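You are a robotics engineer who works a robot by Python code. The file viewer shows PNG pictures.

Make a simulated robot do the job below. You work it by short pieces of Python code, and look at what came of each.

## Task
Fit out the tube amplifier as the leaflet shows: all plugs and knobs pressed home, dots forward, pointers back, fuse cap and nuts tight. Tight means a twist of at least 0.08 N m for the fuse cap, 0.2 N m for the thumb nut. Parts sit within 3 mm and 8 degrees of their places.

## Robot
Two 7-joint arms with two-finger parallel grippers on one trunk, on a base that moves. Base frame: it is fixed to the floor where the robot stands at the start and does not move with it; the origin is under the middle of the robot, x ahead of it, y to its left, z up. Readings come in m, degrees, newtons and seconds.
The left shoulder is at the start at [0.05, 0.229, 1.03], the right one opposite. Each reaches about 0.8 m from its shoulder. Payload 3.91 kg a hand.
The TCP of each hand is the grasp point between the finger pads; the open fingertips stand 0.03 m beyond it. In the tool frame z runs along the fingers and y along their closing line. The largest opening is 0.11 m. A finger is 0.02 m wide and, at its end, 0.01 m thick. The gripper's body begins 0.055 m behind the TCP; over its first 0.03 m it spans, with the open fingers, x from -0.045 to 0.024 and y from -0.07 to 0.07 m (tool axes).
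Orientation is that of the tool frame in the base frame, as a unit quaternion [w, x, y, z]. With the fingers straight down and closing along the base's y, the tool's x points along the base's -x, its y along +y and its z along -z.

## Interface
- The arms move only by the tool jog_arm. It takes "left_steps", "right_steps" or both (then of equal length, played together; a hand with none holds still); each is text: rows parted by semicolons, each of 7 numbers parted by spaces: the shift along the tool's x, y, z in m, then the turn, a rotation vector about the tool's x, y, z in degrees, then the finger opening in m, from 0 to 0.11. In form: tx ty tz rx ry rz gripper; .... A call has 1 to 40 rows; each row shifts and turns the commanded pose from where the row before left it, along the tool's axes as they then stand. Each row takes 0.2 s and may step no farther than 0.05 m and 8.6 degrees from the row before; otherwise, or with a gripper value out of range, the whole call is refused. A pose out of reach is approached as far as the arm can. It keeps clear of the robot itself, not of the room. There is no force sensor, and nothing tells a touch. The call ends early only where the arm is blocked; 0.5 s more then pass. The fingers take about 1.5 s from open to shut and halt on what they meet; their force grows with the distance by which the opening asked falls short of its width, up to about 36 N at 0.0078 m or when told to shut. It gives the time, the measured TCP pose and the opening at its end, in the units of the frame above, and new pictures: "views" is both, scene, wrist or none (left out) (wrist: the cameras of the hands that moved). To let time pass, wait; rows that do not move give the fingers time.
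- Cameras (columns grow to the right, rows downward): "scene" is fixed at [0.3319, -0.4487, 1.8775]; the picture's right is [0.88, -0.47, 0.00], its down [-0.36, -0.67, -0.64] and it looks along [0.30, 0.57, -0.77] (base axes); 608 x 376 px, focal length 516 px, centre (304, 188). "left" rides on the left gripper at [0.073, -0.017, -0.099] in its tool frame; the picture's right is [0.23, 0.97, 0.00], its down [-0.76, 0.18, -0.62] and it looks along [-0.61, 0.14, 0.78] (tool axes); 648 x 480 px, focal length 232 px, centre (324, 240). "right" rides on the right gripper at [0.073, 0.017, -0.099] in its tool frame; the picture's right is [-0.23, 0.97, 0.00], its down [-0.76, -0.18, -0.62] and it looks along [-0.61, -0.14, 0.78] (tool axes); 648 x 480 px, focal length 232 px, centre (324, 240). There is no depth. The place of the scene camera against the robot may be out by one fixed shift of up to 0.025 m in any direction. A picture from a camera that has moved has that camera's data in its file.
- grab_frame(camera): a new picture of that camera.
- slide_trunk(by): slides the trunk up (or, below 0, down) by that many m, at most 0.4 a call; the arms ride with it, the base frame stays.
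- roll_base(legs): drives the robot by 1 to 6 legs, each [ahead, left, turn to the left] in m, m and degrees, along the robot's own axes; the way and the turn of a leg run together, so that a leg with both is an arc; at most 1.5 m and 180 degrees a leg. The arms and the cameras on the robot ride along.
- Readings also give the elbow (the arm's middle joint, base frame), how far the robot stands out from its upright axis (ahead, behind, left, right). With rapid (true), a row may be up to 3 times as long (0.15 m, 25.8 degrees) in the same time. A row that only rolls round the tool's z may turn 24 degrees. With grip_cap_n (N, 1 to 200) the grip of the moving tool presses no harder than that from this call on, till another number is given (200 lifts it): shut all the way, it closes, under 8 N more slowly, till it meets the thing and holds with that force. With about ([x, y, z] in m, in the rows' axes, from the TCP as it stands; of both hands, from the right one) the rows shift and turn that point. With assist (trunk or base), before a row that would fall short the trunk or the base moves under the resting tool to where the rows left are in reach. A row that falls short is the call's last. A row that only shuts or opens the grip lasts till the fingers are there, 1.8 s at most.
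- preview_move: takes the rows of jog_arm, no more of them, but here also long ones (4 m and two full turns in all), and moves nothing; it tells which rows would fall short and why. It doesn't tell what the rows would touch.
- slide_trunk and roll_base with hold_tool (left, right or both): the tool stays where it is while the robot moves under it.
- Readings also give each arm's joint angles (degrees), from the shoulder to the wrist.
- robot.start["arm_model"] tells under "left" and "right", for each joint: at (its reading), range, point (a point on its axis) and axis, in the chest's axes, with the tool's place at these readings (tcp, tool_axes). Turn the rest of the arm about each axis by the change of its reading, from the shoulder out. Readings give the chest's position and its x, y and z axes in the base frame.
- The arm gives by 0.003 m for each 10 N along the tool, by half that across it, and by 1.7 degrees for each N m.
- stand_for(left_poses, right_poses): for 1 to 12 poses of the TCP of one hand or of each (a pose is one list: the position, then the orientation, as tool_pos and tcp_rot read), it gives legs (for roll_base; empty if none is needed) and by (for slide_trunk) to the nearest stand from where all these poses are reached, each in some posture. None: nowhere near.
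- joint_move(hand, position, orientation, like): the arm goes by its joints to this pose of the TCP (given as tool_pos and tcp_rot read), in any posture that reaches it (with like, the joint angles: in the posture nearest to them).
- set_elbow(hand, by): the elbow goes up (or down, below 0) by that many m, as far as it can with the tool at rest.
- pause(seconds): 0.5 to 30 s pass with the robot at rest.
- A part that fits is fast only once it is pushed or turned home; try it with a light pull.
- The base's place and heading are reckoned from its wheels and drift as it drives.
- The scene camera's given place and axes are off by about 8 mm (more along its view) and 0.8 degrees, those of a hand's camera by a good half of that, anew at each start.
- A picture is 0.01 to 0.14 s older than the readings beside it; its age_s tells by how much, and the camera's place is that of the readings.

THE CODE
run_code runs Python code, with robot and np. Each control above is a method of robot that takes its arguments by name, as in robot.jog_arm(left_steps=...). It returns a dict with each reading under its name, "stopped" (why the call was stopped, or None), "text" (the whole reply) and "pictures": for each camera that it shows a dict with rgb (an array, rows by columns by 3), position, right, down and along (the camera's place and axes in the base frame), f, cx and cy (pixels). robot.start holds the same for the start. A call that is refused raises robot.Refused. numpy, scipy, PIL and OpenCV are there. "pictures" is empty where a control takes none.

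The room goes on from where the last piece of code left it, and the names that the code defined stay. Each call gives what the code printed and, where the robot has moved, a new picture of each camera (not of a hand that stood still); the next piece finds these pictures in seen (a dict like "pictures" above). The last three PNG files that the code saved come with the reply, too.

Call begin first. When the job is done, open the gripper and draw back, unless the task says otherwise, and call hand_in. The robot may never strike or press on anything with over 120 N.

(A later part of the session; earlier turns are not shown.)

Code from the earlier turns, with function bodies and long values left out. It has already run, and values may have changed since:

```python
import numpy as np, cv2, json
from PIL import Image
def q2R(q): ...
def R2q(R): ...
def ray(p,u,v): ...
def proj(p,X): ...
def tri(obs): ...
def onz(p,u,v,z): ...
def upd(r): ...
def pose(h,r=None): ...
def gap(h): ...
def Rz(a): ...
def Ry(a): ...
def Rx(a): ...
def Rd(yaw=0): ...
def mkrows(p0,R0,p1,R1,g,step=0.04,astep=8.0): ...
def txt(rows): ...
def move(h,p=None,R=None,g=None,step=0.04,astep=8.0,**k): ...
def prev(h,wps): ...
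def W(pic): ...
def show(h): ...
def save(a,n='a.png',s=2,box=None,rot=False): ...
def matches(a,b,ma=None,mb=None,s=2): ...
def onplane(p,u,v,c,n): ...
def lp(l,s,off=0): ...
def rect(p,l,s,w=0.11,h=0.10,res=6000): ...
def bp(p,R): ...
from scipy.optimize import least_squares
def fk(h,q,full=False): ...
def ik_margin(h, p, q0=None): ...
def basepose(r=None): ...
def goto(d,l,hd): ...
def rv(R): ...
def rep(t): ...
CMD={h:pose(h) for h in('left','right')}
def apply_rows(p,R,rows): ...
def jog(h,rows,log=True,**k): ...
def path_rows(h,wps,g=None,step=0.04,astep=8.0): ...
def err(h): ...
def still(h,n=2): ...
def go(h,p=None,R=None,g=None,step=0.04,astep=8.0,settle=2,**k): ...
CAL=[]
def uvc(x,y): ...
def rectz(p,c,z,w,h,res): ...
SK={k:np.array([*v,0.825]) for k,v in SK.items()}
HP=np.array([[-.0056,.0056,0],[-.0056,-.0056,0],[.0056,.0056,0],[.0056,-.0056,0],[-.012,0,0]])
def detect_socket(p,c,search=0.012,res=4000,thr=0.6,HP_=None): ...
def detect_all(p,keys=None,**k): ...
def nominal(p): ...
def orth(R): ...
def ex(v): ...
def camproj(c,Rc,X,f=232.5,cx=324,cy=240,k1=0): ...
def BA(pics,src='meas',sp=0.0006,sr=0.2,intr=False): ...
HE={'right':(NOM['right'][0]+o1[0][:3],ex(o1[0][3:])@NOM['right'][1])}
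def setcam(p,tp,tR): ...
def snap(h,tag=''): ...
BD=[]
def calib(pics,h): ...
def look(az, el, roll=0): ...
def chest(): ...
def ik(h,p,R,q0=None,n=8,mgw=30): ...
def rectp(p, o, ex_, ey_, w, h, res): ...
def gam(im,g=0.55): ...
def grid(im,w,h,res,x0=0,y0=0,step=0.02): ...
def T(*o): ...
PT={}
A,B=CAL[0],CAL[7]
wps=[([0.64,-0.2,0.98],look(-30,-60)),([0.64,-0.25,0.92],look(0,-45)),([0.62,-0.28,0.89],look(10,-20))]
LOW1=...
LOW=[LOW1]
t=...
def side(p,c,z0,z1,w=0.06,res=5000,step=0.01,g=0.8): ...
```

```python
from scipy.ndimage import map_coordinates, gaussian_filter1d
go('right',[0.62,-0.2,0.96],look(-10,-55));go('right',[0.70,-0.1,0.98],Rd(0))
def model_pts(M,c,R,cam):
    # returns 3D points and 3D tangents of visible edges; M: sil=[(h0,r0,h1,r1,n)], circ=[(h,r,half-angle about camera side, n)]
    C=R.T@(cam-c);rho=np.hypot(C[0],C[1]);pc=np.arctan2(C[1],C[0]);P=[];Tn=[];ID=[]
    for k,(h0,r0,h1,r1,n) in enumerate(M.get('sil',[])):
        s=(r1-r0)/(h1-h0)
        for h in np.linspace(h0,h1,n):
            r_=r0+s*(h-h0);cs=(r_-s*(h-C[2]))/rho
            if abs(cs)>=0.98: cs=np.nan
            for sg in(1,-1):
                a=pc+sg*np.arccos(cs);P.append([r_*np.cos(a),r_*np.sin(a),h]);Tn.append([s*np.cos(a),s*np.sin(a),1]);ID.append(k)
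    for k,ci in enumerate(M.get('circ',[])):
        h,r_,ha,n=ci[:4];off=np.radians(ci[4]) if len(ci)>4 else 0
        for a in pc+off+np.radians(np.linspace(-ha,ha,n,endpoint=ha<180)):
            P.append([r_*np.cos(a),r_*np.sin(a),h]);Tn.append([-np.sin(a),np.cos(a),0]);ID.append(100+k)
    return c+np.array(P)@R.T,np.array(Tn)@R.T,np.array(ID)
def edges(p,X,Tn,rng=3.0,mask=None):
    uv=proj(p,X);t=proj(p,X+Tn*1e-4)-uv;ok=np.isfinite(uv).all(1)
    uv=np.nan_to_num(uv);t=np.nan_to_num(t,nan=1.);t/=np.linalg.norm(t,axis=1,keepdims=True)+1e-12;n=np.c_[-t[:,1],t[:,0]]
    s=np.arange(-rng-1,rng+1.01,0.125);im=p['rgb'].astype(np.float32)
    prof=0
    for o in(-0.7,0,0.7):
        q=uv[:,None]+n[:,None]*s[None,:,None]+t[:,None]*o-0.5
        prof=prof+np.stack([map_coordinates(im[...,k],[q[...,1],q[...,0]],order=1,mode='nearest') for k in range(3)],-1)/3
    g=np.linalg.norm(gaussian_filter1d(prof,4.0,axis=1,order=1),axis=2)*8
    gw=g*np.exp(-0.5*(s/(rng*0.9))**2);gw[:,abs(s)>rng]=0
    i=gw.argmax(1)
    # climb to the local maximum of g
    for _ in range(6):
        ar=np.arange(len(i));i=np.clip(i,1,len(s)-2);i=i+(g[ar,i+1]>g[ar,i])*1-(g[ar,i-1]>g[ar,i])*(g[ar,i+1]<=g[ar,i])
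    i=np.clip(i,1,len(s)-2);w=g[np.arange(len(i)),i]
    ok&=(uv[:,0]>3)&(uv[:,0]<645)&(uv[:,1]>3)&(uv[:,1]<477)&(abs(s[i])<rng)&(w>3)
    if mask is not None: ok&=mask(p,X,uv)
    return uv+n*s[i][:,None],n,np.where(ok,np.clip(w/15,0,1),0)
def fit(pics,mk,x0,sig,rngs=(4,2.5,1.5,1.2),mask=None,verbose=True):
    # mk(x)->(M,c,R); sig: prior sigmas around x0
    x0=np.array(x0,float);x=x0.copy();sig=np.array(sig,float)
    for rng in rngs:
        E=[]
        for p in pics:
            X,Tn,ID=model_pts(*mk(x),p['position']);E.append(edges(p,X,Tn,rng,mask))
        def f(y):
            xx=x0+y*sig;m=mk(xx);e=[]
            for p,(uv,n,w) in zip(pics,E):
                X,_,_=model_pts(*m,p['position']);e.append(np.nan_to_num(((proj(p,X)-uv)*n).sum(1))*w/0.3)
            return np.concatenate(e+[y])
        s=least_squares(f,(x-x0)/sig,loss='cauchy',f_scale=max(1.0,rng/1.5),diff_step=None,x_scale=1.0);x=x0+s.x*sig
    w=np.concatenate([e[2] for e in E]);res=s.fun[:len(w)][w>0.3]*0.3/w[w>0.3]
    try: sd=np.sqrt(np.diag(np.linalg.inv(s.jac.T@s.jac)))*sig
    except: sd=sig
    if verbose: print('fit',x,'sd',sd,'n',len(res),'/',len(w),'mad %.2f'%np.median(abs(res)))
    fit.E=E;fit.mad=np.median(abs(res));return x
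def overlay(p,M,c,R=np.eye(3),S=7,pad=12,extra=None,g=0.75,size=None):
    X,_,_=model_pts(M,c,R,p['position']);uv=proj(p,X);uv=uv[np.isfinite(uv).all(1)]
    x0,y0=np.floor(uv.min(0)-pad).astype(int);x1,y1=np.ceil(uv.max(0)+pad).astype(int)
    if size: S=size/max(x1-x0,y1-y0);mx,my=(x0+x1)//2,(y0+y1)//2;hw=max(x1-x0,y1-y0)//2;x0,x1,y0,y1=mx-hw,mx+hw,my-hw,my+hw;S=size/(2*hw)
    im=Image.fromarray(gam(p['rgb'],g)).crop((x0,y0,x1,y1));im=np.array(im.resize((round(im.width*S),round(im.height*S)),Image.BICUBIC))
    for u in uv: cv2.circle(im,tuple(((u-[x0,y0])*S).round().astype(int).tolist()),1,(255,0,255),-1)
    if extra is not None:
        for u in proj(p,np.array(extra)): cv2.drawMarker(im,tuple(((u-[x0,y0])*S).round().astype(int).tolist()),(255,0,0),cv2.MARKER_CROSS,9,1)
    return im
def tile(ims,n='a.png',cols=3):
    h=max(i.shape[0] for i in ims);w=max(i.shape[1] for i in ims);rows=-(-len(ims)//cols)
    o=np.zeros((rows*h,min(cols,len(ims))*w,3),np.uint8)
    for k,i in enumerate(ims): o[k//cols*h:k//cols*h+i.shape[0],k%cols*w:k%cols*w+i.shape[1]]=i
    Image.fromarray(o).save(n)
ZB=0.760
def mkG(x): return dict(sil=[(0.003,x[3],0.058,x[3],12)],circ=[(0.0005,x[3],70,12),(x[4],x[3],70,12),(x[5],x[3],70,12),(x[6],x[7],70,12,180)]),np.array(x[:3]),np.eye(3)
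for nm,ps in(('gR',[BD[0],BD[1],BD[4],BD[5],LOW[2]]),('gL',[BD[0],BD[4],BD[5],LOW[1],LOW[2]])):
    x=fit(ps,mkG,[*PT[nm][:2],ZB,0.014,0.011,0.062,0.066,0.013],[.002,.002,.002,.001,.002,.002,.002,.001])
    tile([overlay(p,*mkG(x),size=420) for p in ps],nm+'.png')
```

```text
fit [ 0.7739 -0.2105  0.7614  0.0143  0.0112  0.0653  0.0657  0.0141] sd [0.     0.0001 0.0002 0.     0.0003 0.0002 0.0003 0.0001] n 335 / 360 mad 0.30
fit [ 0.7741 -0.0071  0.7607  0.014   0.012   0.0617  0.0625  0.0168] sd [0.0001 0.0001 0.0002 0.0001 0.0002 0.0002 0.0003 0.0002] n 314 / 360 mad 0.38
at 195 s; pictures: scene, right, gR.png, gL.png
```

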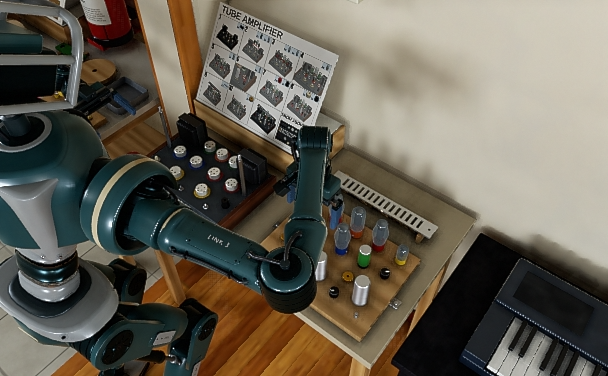

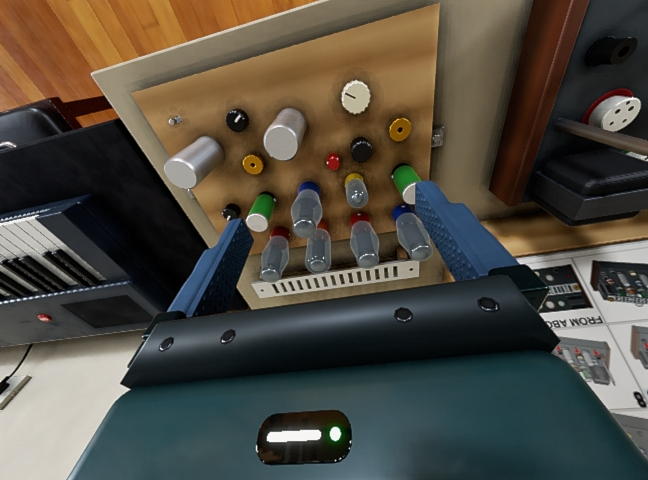

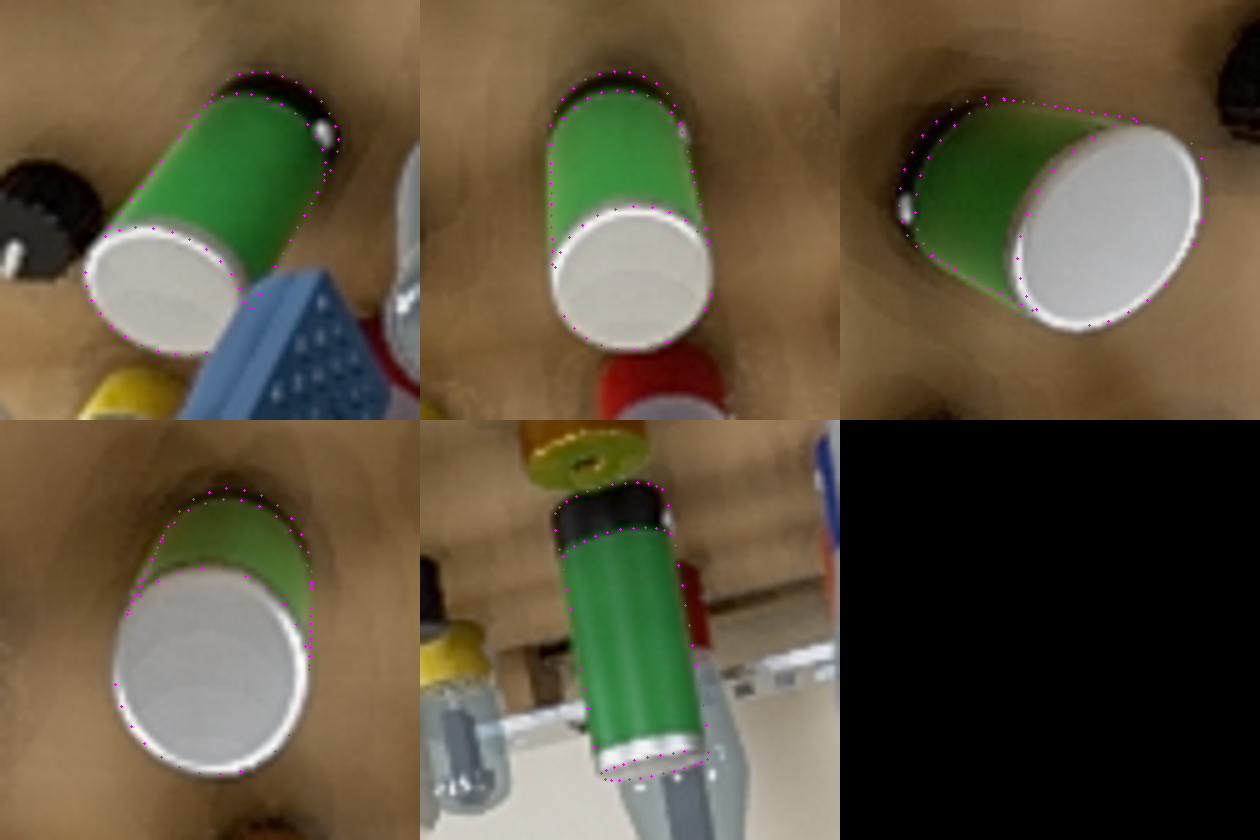

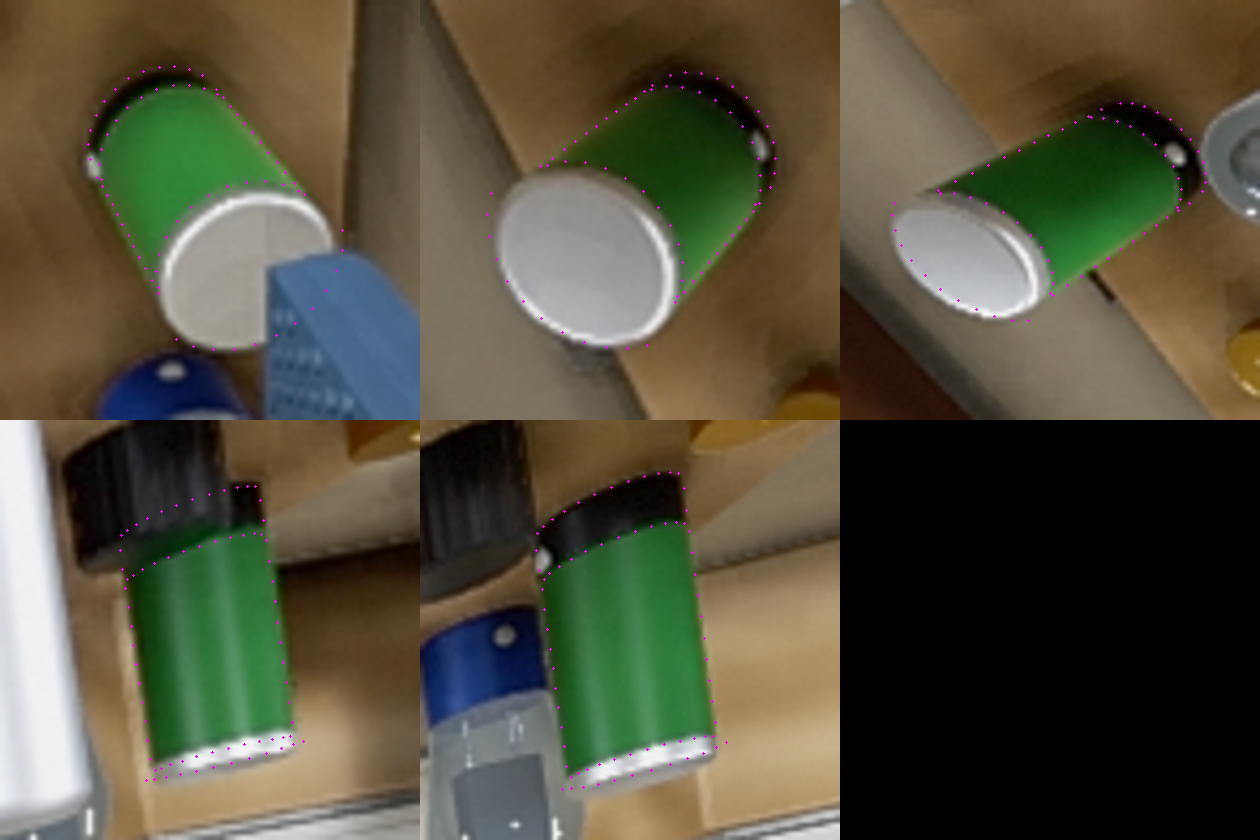

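```python
YAW=[0.0]
def sync(p):
    CMD[p['hand']]=(p['vp'].copy(),p['vR'].copy())
def locate(p,keys_=None,verbose=True):
    h=p['hand'];obs=detect_all(p,keys_,search=0.003,thr=0.6);p['obs']=obs
    if len(obs)<4:
        if verbose: print('locate: no sockets')
        return False
    X=np.array([SK[o[0]]+HP[o[1]] for o in obs]);uv=np.array([o[2] for o in obs]);p0,R0=(p['tp']+p['tp2'])/2,orth(p['tR']+p['tR2'])
    def f(x):
        tR=ex(x[3:])@R0
        return np.r_[((camproj(p0+x[:3]+tR@HE[h][0],tR@HE[h][1],X)-uv)/0.1).ravel(),x[:3]/0.0006,x[3:]/np.radians(0.07)]
    s=least_squares(f,np.zeros(6),x_scale=1e-3,loss='soft_l1')
    setcam(p,p0+s.x[:3],ex(s.x[3:])@R0)
    if verbose: print('locate',sorted({o[0] for o in obs}),'d',(s.x[:3]*1000).round(2),np.degrees(s.x[3:]).round(2),'rms %.2f'%(0.1*np.sqrt((s.fun[:-6]**2).mean())))
    return True
def fly(p=None,yaw=None,g=None,step=0.04,astep=8.0,settle=2,pre=True):
    h='right';p0=CMD[h][0];p=p0 if p is None else np.array(p,float);yaw=YAW[0] if yaw is None else yaw
    n=int(max(1,np.ceil(abs(yaw-YAW[0])/80)))
    wps=[(p0+(p-p0)*(i+1)/n,Rd(YAW[0]+(yaw-YAW[0])*(i+1)/n)) for i in range(n)]
    if pre and (n>1 or np.linalg.norm(p-p0)>0.04 or abs(yaw-YAW[0])>20):
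        t=prev(h,wps)
        if 'every row' not in t: raise RuntimeError(t)
    rows=path_rows(h,wps,g,step,astep);YAW[0]=yaw
    return jog(h,rows+[[0,0,0,0,0,0,rows[-1][6]]]*settle)
def grip(g,cap=None,h='right'):
    k={} if cap is None else dict(grip_cap_n=cap)
    jog(h,[[0,0,0,0,0,0,g]],**k);jog(h,still(h,3));return gap(h)
def nofinger(p,X,uv):
    # drop points hidden by the fingers or the body of the camera's own hand
    Xt=(X-p['vp'])@p['vR'];c=HE[p['hand']][0];g=p['gap']/2;ok=np.ones(len(X),bool)
    for t in np.linspace(0.3,1,40):
        q=c+(Xt-c)*t;ay=abs(q[:,1])
        ok&=~((abs(q[:,0])<0.0115)&(q[:,2]<0.0312)&(q[:,2]>-0.06)&(ay>g-0.001)&(ay<g+0.0145))
        ok&=~((abs(q[:,0])<0.025)&(q[:,2]<-0.05)&(ay<0.06))
    return ok
MG=dict(sil=[(0.003,0.014,0.058,0.014,14)],circ=[(0.0005,0.014,70,14),(0.012,0.014,70,14),(0.0615,0.014,60,8),(0.0655,0.0137,60,8,180)])
ZB=0.761
def onboard(p,M,xy,z=ZB,sz=0.0005,**k):
    return fit([p],lambda x:(M,x,np.eye(3)),[xy[0],xy[1],z],[.002,.002,sz],mask=nofinger,**k)
def finddot(p,c,R,r_,h,ang0=None,span=60):
    # white dot on a cylinder of radius r_ at height h: returns its angle in the frame R, and height
    C=R.T@(p['position']-c);pc=np.degrees(np.arctan2(C[1],C[0])) if ang0 is None else ang0
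    A,H=np.meshgrid(np.radians(pc+np.arange(-span,span+.1,0.5)),h+np.arange(-0.006,0.00601,0.0002))
    X=c+np.stack([r_*np.cos(A),r_*np.sin(A),H],-1)@R.T
    uv=proj(p,X.reshape(-1,3)).reshape(*A.shape,2).astype(np.float32)-0.5
    im=cv2.remap(p['rgb'],uv[...,0],uv[...,1],cv2.INTER_CUBIC).astype(float);m=im.min(2)
    b=cv2.GaussianBlur(m,(0,0),4)-cv2.GaussianBlur(m,(0,0),14);i,j=np.unravel_index(b[12:-12].argmax(),b[12:-12].shape);i+=12
    win=(np.hypot((A-A[i,j])*r_,H-H[i,j])<0.0042);bg=np.median(m[(np.hypot((A-A[i,j])*r_,H-H[i,j])<0.0055)&~win]);w=np.clip((m-bg)/(m[win].max()-bg)-0.3,0,0.4)*win
    return np.degrees((A*w).sum()/w.sum()),(H*w).sum()/w.sum(),m[win].max()-bg,im.astype(np.uint8)
sync(snap('right'))
fly([0.774,-0.2105,0.95],-90,g=0.042)
fly([0.774,-0.2105,0.87])
a=snap('right');x=onboard(a,MG,[0.774,-0.2105]);print(a['vp'],finddot(a,x,np.eye(3),0.0145,0.007)[:3]);show('right')
tile([overlay(a,MG,x,pad=40,size=700)])
```

```text
fit [ 0.7735 -0.2093  0.7643] sd [0.0001 0.0002 0.0006] n 64 / 72 mad 0.23
[ 0.7736 -0.21    0.8678] (np.float64(91.6459961092934), np.float64(0.010284960859528215), np.float64(216.0))
right [ 0.7738 -0.2105  0.8677] z [ 0.  0. -1.] x [0.0027 1.     0.    ] gap 0.0421 J [36.7, 83.5, -46.2, 87.0, -94.7, 80.5, -80.2]
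at 199 s; pictures: scene, right, a.png
```

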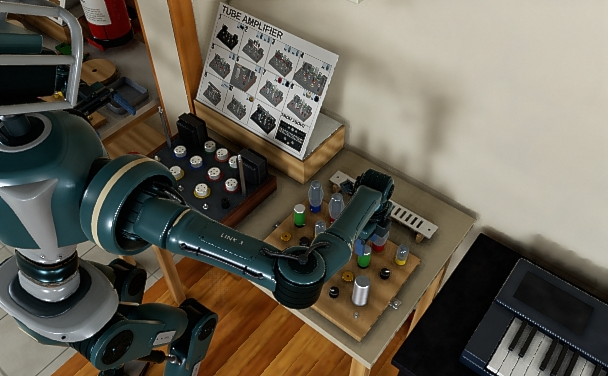

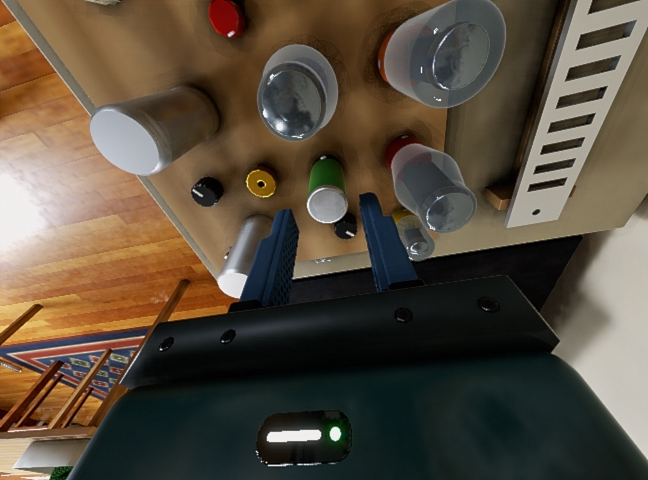

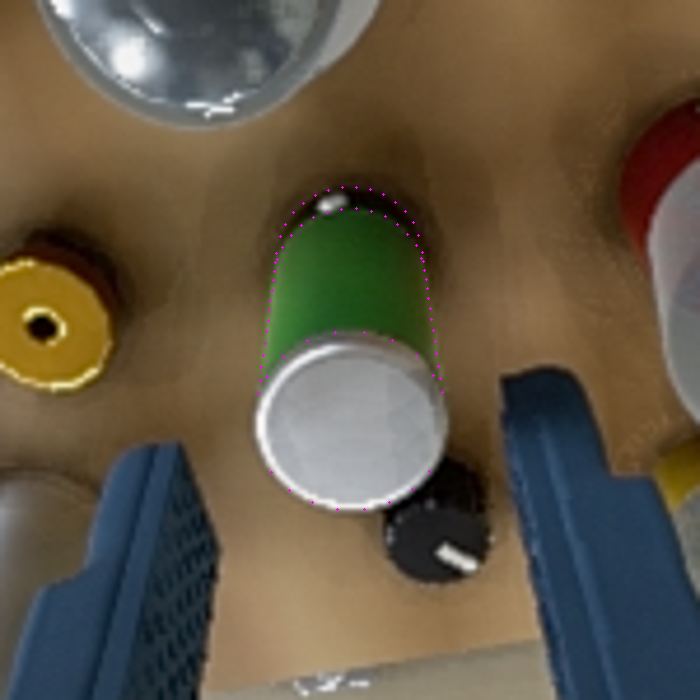

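```python
def fit(pics,mk,x0,sig,rngs=(4,2.5,1.5,1.2),mask=None,verbose=True):
    x0=np.array(x0,float);x=x0.copy();sig=np.array(sig,float)
    for rng in rngs:
        E=[]
        for p in pics:
            X,Tn,ID=model_pts(*mk(x),p['position']);E.append(edges(p,X,Tn,rng,mask))
        w=np.concatenate([e[2] for e in E]);cs=max(0.35,rng/3)
        def raw(y):
            m=mk(x0+y*sig);e=[]
            for p,(uv,n,_) in zip(pics,E):
                X,_,_=model_pts(*m,p['position']);e.append(np.nan_to_num(((proj(p,X)-uv)*n).sum(1)))
            return np.concatenate(e)
        def f(y):
            e=raw(y);return np.r_[np.sign(e)*cs*np.sqrt(np.log1p((e/cs)**2))*w/0.7,y]
        s=least_squares(f,(x-x0)/sig+1e-6);x=x0+s.x*sig
    res=raw(s.x)[w>0.3]
    sd=np.sqrt(np.diag(np.linalg.inv(s.jac.T@s.jac)))*sig
    if verbose: print('fit',x,'sd',sd,'n',len(res),'/',len(w),'mad %.2f'%np.median(abs(res)))
    fit.E=E;fit.mad=np.median(abs(res));fit.res=raw(s.x);fit.w=w;return x
x=onboard(a,MG,[0.774,-0.2105]);sync(a)
fly([0.7739,-0.2105,0.831],step=0.02)
b=snap('right');x=onboard(b,MG,[0.774,-0.2105]);print(b['vp'],finddot(b,x,np.eye(3),0.015,0.0085)[:3])
tile([overlay(b,MG,x,pad=30,size=700)])
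```

```text
fit [ 0.7731 -0.2105  0.7612] sd [0.0001 0.0002 0.0005] n 64 / 72 mad 0.31
fit [ 0.7744 -0.2098  0.7615] sd [0.0001 0.0003 0.0004] n 70 / 72 mad 0.34
[ 0.7755 -0.2101  0.8315] (np.float64(91.26803319079427), np.float64(0.010147518913509021), np.float64(165.0))
at 200 s; pictures: scene, right, a.png
```

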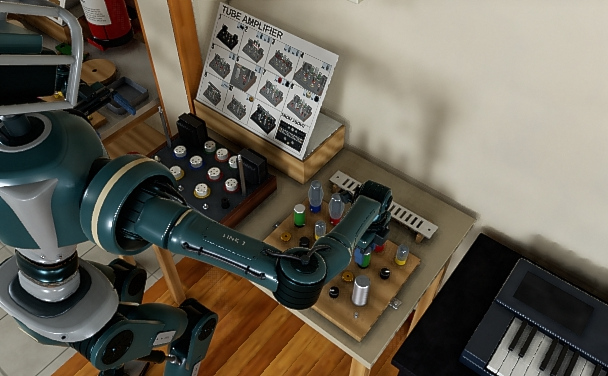

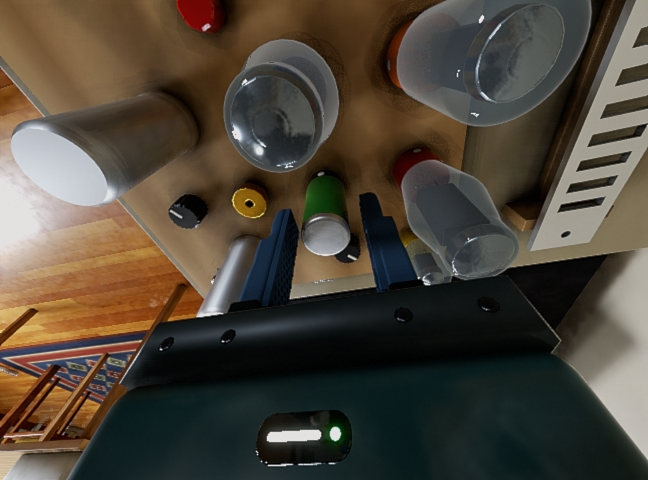

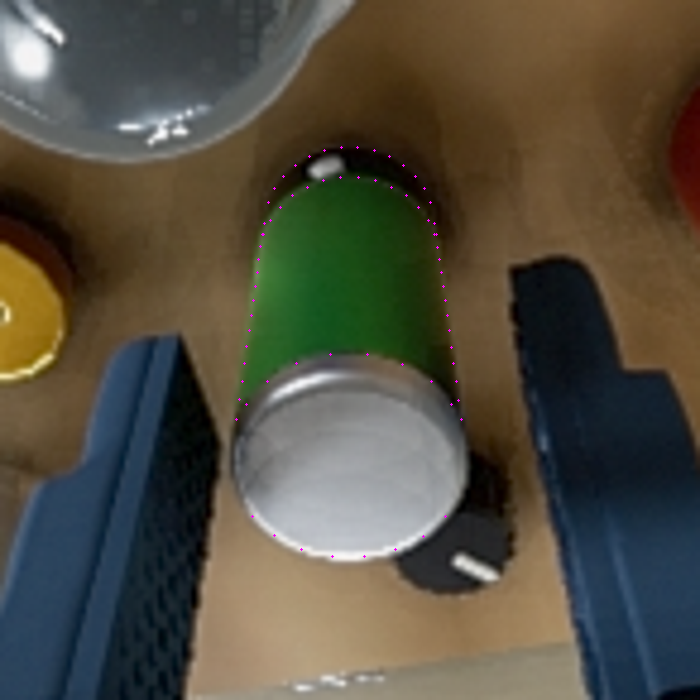

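```python
def nudge(d,dyaw=0,h='right',step=0.04,settle=2):
    p,R=CMD[h]
    if h=='right': YAW[0]+=dyaw
    return go(h,p+np.array(d,float),Rz(dyaw)@R,step=step,settle=settle)
def dfl(h='right'):
    p,R=pose(h);return ((p-CMD[h][0])*1000).round(1),rv(R@CMD[h][1].T).round(2)
sync(b);nudge([x[0]-b['vp'][0],0,0])
print('gap',grip(0.0,30),dfl())
c=snap('right');x=onboard(c,MG,[0.774,-0.2105]);print(c['vp'],c['vR'].T@(x-c['vp']))
for dz in(0.003,0.004,0.006,0.015):
    nudge([0,0,dz],step=0.004);print(dz,dfl(),gap('right'))
d=snap('right')
def inhand(p,M,b0,sz=0.0005,st_=0.01,**k):
    def mk(x): return M,p['vp']+p['vR']@x[:3],p['vR']@ex([x[3],x[4],0])@np.diag([1.,-1,-1])
    x=fit([p],mk,[*b0,0,0],[.0015,.0015,sz,st_,st_],mask=nofinger,**k);return x,mk(x)
xh,m=inhand(d,MG,c['vR'].T@(x-c['vp']));print(finddot(d,m[1],m[2],0.015,0.0095)[:3])
tile([overlay(c,MG,x,pad=20,size=600),overlay(d,*m,pad=20,size=600)])
```

```text
gap 0.0278 (array([-0.3, -1.5,  1. ]), array([-0.06,  0.02,  0.03]))
fit [ 0.7738 -0.2102  0.7613] sd [0.0002 0.0003 0.0004] n 52 / 72 mad 0.42
[ 0.7739 -0.2109  0.8325] [ 0.0007 -0.      0.0712]
0.003 (array([ 0.3, -0.8,  1.7]), array([-0.06,  0.02,  0.03])) 0.0278
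0.004 (array([ 0.3, -2.2,  1.2]), array([-0.06,  0.02,  0.03])) 0.0278
0.006 (array([-1.4, -0.6,  1.1]), array([-0.06,  0.02,  0.03])) 0.0278
0.015 (array([-1.1, -2.3,  0.2]), array([-0.06,  0.02, -0.04])) 0.0278
fit [ 0.0011  0.0003  0.0709 -0.0013  0.0051] sd [0.0003 0.0002 0.0004 0.0046 0.0049] n 59 / 72 mad 0.30
(np.float64(1.5631589552451057), np.float64(0.010754072764189668), np.float64(231.0))
at 206 s; pictures: scene, right, a.png
```

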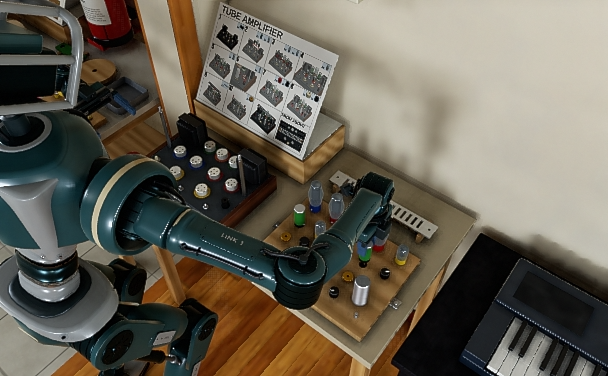

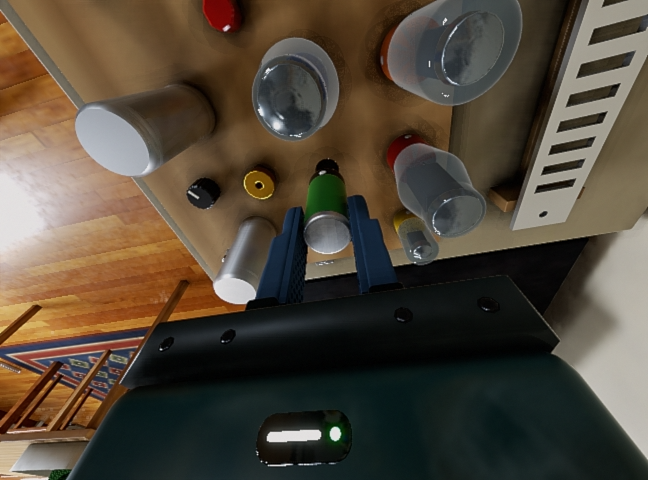

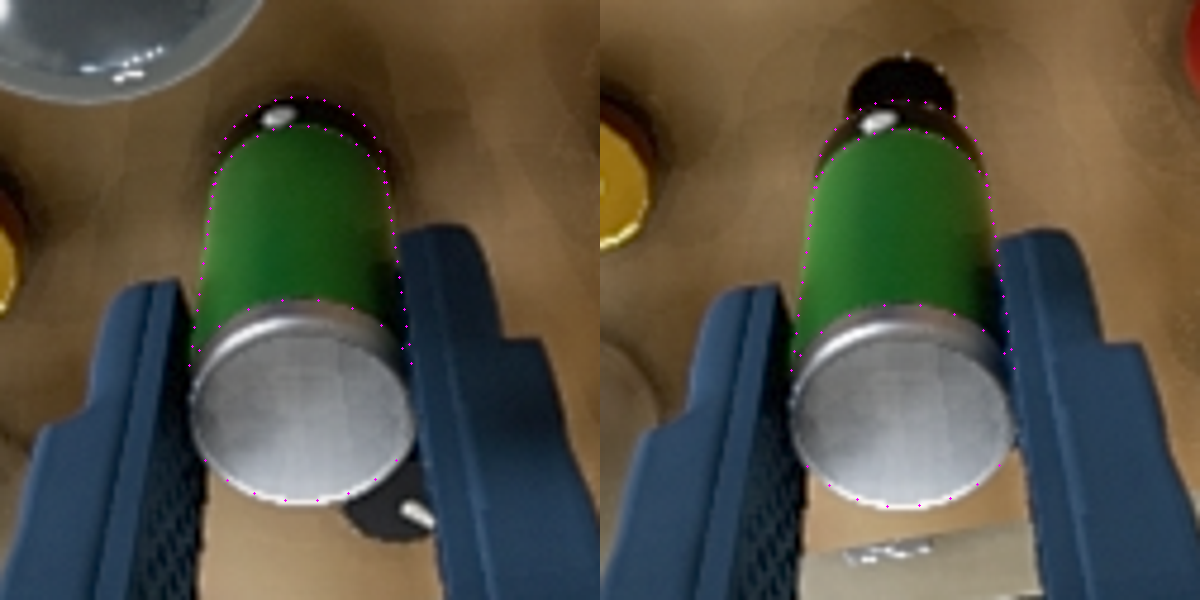

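```python
BH=xh.copy()
fly([0.774,-0.2105,0.97])
fly([0.70,0.0,1.06],-45)
fly([0.64,0.30,1.06],0)
fly([0.61,0.44,0.975],0)
INS=[]
for yaw in (0,-45,-90):
    fly(yaw=yaw);r_=snap('right');l_=snap('left');INS.append((r_,l_))
fly(yaw=0)
ims=[]
for r_,l_ in INS:
    xh,m=inhand(r_,MG,BH[:3])
    xl_=fit([l_],lambda x:(dict(sil=MG['sil'][:1],circ=MG['circ'][:2]),x,m[2]),m[1],[.002,.002,.002]);print('left-right',(xl_-m[1])*1000)
    ims.append(side(l_,xl_,xl_[2]-0.02,xl_[2]+0.04,0.05,9000,step=0))
tile(ims)
```

```text
fit [ 0.0015  0.0002  0.0704 -0.0029  0.0065] sd [0.0003 0.0002 0.0005 0.0054 0.0048] n 53 / 72 mad 0.25
fit [0.6064 0.4382 0.9027] sd [0.0002 0.0014 0.0002] n 52 / 56 mad 0.27
left-right [ 1.8217  0.0836 -1.2355]
fit [ 0.0009 -0.0001  0.0706  0.0003 -0.0013] sd [0.0003 0.0002 0.0004 0.0054 0.0049] n 54 / 72 mad 0.42
fit [0.6066 0.4412 0.9023] sd [0.0002 0.0014 0.0002] n 53 / 56 mad 0.33
left-right [ 0.5304  2.2477 -2.6857]
fit [ 0.0009 -0.0001  0.0706  0.0008 -0.0007] sd [0.0003 0.0002 0.0004 0.0051 0.0047] n 54 / 72 mad 0.34
fit [0.6062 0.4427 0.9025] sd [0.0002 0.0015 0.0002] n 53 / 56 mad 0.40
left-right [ 0.0794  3.0161 -2.1145]
at 221 s; pictures: scene, right, a.png
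```

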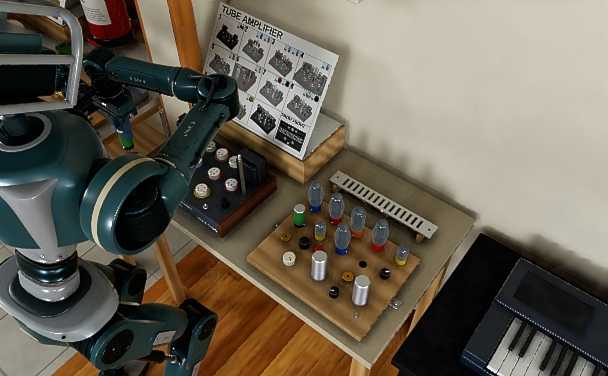

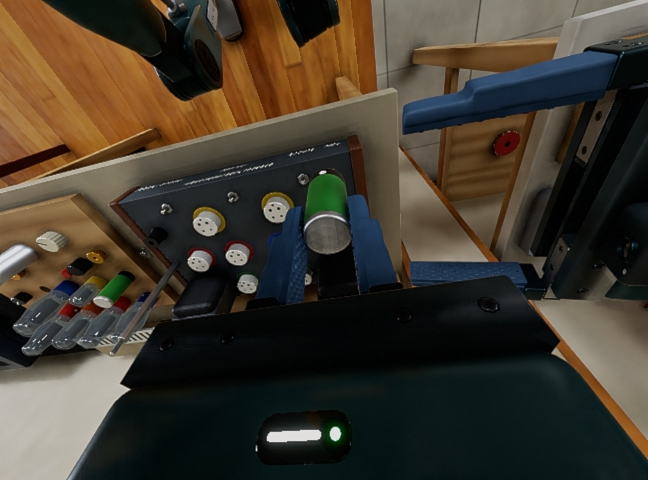

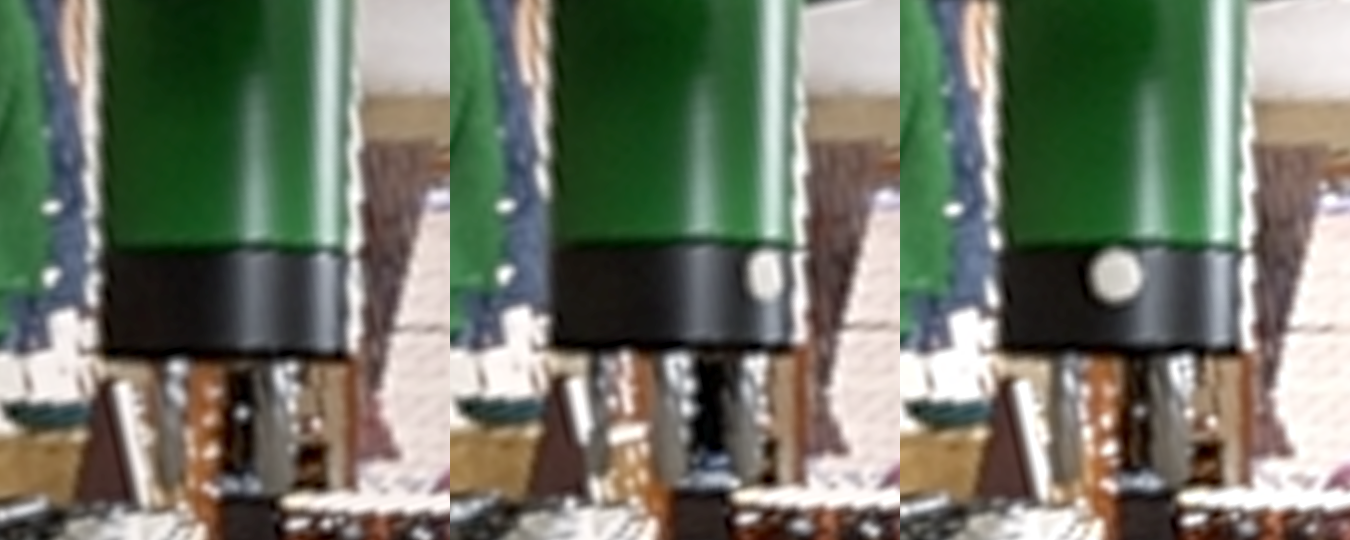

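```python
fly([0.66,0.34,1.0],0)
go('left',[0.60,0.50,0.91],look(-80,-15,0))
AY=np.degrees(np.arctan2(-(SK['b1'][0]-SK['r1'][0]),SK['b1'][1]-SK['r1'][1]));print('amp yaw',AY)
fly([0.803,0.2522,0.97]);fly([0.803,0.2522,0.912])
def measure(M,sock,b0,dot=(0.0145,0.0085),left=True,fn='a.png'):
    r_=snap('right');locate(r_);xh,m=inhand(r_,M,b0)
    e=m[1]-SK[sock];tl=np.degrees(m[2][:2,2])
    an,hh,con,_=finddot(r_,m[1],m[2],*dot);dv=m[2]@[np.cos(np.radians(an)),np.sin(np.radians(an)),0]
    ye=(np.degrees(np.arctan2(dv[1],dv[0]))-AY)%360-180
    print('base-socket mm',(e*1000).round(2),'tilt',tl.round(2),'yaw err %.1f'%ye,'dot h %.1f con %d'%(hh*1000,con))
    ims=[overlay(r_,*m,pad=20,size=600,extra=SK[sock]+HP)]
    l_=None
    if left:
        l_=snap('left');ims.append(side(l_,SK[sock],SK[sock][2]-0.02,SK[sock][2]+0.05,0.07,8500,step=0.01))
    tile(ims,fn);sync(r_)
    return dict(r=r_,l=l_,xh=xh,m=m,e=e,ye=ye)
q=measure(MG,'gR',BH[:3])
```

```text
amp yaw -0.11836290171885538
locate ['b1', 'b2', 'gL', 'o', 'r1', 'r2'] d [0.11 0.35 0.45] [0.02 0.04 0.07] rms 0.05
fit [ 0.0012  0.0001  0.0706 -0.0023  0.0014] sd [0.0003 0.0002 0.0005 0.0055 0.0051] n 55 / 72 mad 0.33
base-socket mm [-4.74 -1.4  29.75] tilt [ 0.03 -0.08] yaw err -0.2 dot h 9.4 con 243
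at 225 s; pictures: scene, right, left, a.png
```

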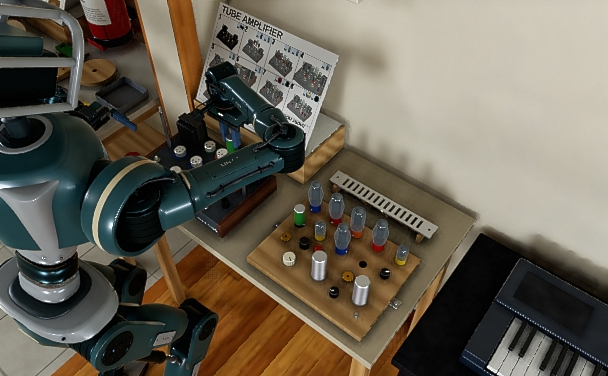

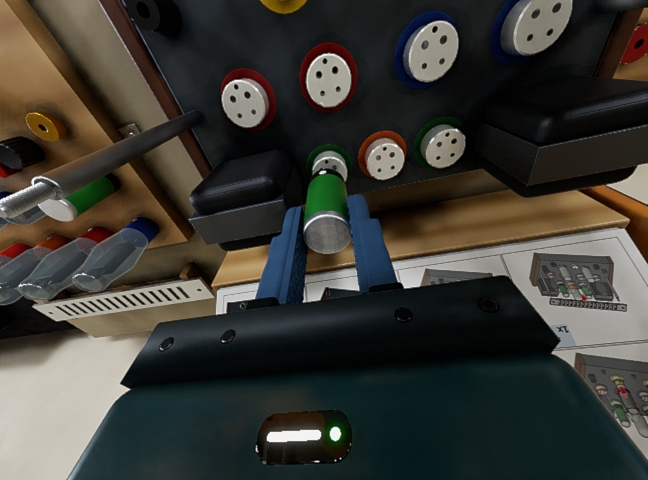

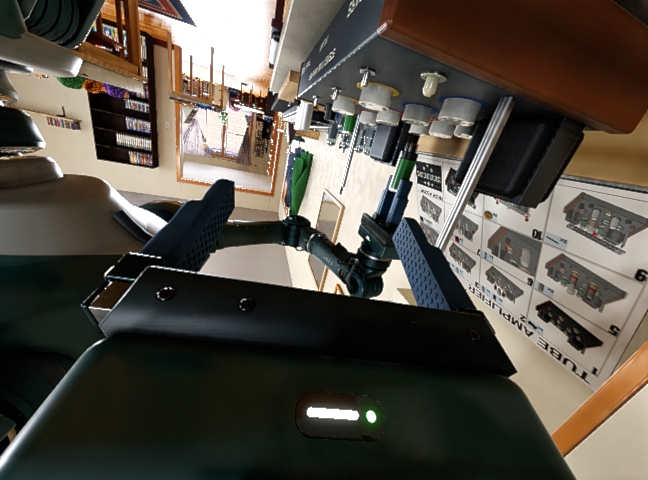

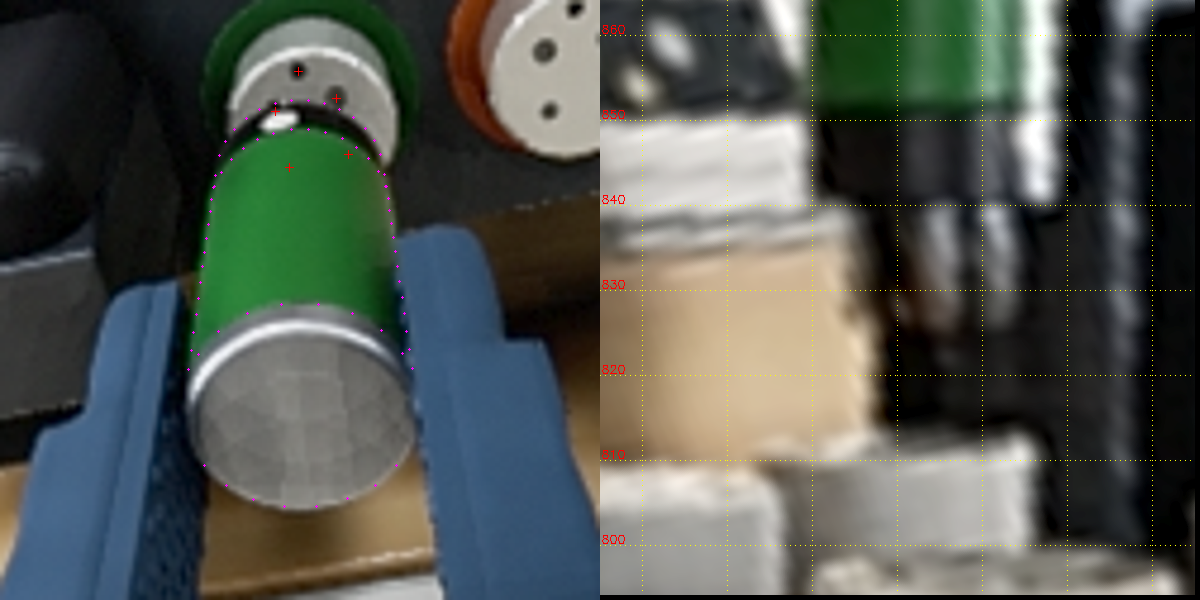

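```python
nudge([-q['e'][0],-q['e'][1],0.0175-q['e'][2]],step=0.01)
q=measure(MG,'gR',BH[:3])
if np.linalg.norm(q['e'][:2])>0.0005:
    nudge([-q['e'][0],-q['e'][1],0.016-q['e'][2]],step=0.01)
    q=measure(MG,'gR',BH[:3])
```

```text
locate ['b2', 'gL', 'o', 'r1', 'r2'] d [-0.06 -0.07  0.59] [-0.    0.    0.08] rms 0.06
fit [ 0.001   0.0001  0.0705 -0.003  -0.0001] sd [0.0003 0.0002 0.0004 0.0052 0.0047] n 55 / 72 mad 0.32
base-socket mm [-0.1  -0.46 17.4 ] tilt [-0.01 -0.16] yaw err -0.2 dot h 9.0 con 238
at 226 s; pictures: scene, right, a.png
```

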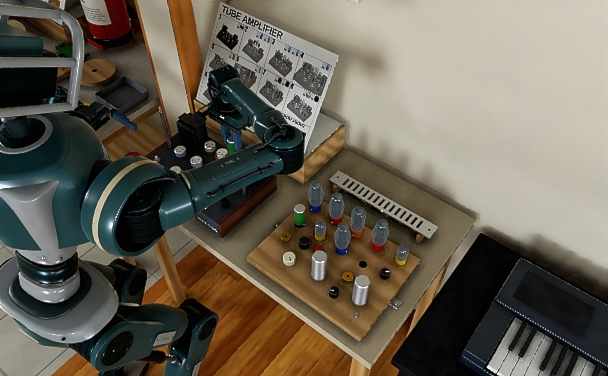

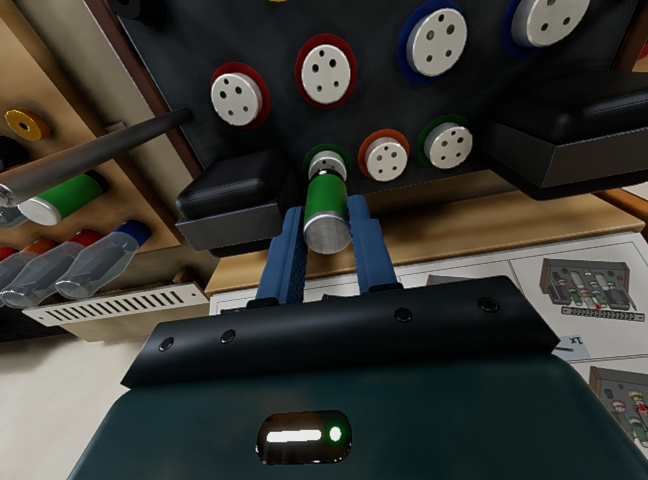

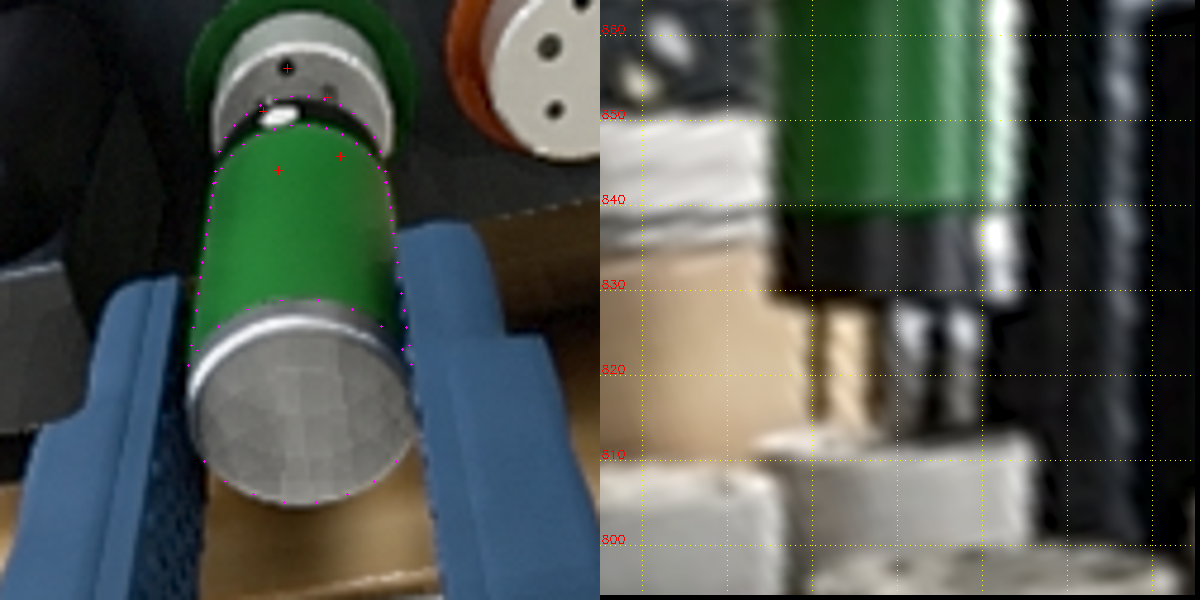

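```python
def probe(M=None,sock=None,b0=None,verbose=True):
    r_=snap('right');locate(r_,verbose=False)
    d=(r_['vp']-CMD['right'][0])*1000;s='give %s rot %s gap %.4f'%(d.round(1),rv(r_['vR']@CMD['right'][1].T).round(2),gap('right'))
    o=dict(r=r_,d=d)
    if M is not None:
        xh,m=inhand(r_,M,b0,sz=0.002,verbose=False);e=(m[1]-SK[sock])*1000
        e2=(r_['vp']+r_['vR']@np.array(b0)-SK[sock])*1000
        s+=' | h(rigid) %.1f base %s inhand %s tilt %s'%(e2[2],e.round(1),(xh[:3]*1000).round(1),np.degrees(m[2][:2,2]).round(1));o.update(e=e,m=m,xh=xh,e2=e2)
    if verbose: print(s)
    return o
B0=q['xh'][:3].copy()
nudge([0,0.0004,-0.002])
for i in range(5):
    nudge([0,0,-0.003],step=0.003);o=probe(MG,'gR',B0)
    if o['d'][2]>3.5: break
l_=snap('left');tile([overlay(o['r'],*o['m'],pad=20,size=600),side(l_,SK['gR'],0.794,0.864,0.07,8500)])
```

```text
give [-0.5  0.4  0.5] rot [-0.07  0.14 -0.03] gap 0.0278 | h(rigid) 12.9 base [-1.4  0.4 14.3] inhand [ 1.7  0.1 69.1] tilt [-0.1  0.1]
give [-0.1  0.3  1.6] rot [-0.    0.41 -0.01] gap 0.0278 | h(rigid) 11.0 base [-1.3  0.3 12.5] inhand [ 1.7  0.1 69.1] tilt [0.2 0.1]
give [-0.4  0.2  2. ] rot [ 0.09  0.21 -0.05] gap 0.0278 | h(rigid) 8.4 base [-1.6  0.3  9.8] inhand [ 1.8  0.1 69.1] tilt [0.2 0. ]
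give [-0.7  0.4  3.6] rot [-0.07  0.02 -0.09] gap 0.0278 | h(rigid) 7.0 base [-1.6  0.4  8.5] inhand [ 1.9  0.1 69. ] tilt [-0.   0.2]
at 230 s; pictures: scene, right, a.png
```

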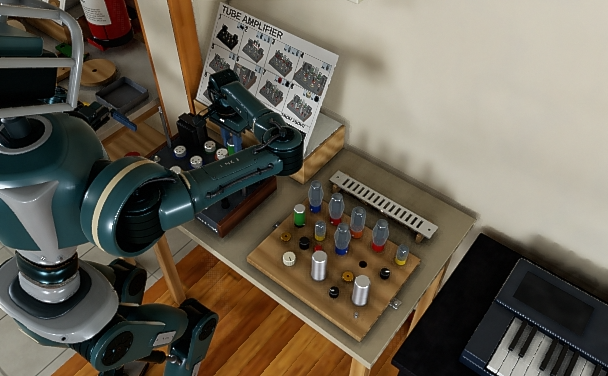

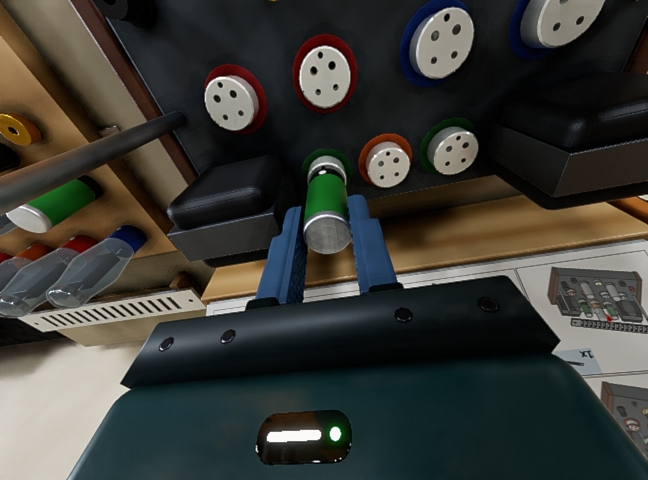

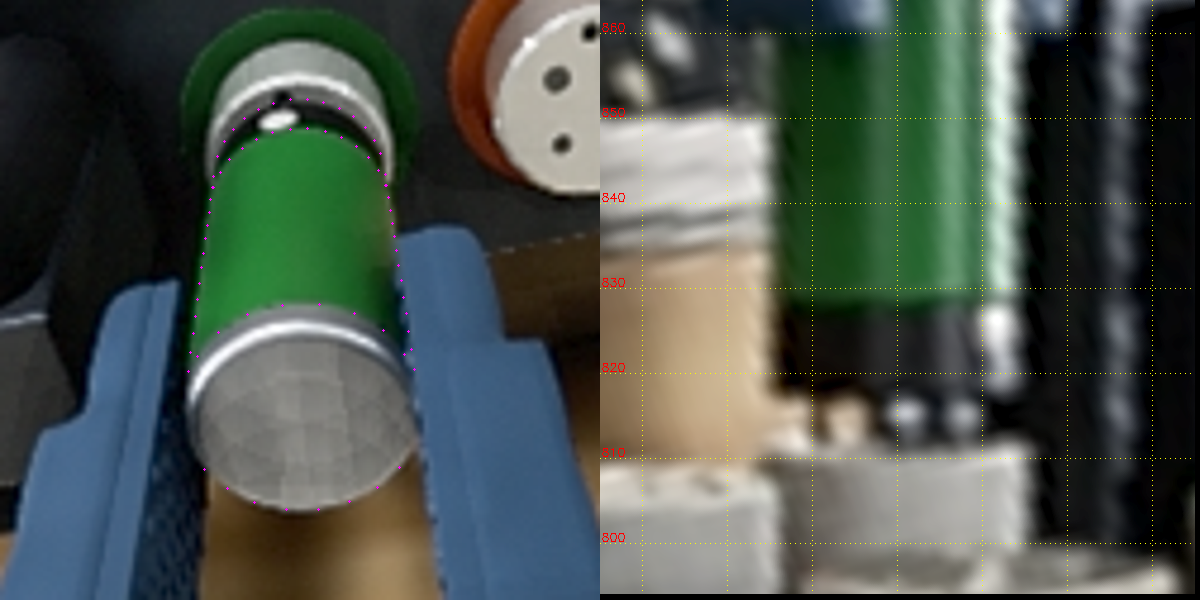

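```python
for i in range(6):
    nudge([0,0,-0.003],step=0.003);o=probe(MG,'gR',B0)
    if o['d'][2]>8: break
l_=snap('left');tile([overlay(o['r'],*o['m'],pad=20,size=600),side(l_,SK['gR'],0.794,0.864,0.07,8500)])
```

```text
give [-0.8  0.5  5.9] rot [-0.09 -0.05 -0.1 ] gap 0.0278 | h(rigid) 6.3 base [-2.   0.6  8. ] inhand [ 2.2  0.3 68.9] tilt [0.1 0.1]
give [-0.6  0.3  4.8] rot [ 0.02  0.1  -0.08] gap 0.0278 | h(rigid) 2.2 base [-2.1  0.5  3.9] inhand [ 2.4  0.4 68.9] tilt [ 0.4 -0.1]
give [-0.7  0.2  7.4] rot [ 0.08  0.   -0.07] gap 0.0278 | h(rigid) 1.8 base [-2.   0.5  3.4] inhand [ 2.2  0.3 68.9] tilt [ 0.2 -0.1]
give [-0.6  0.3 10.4] rot [-0.01  0.03 -0.08] gap 0.0278 | h(rigid) 1.8 base [-2.   0.5  3.5] inhand [ 2.4  0.2 68.8] tilt [0.3 0.1]
at 232 s; pictures: scene, right, a.png
```

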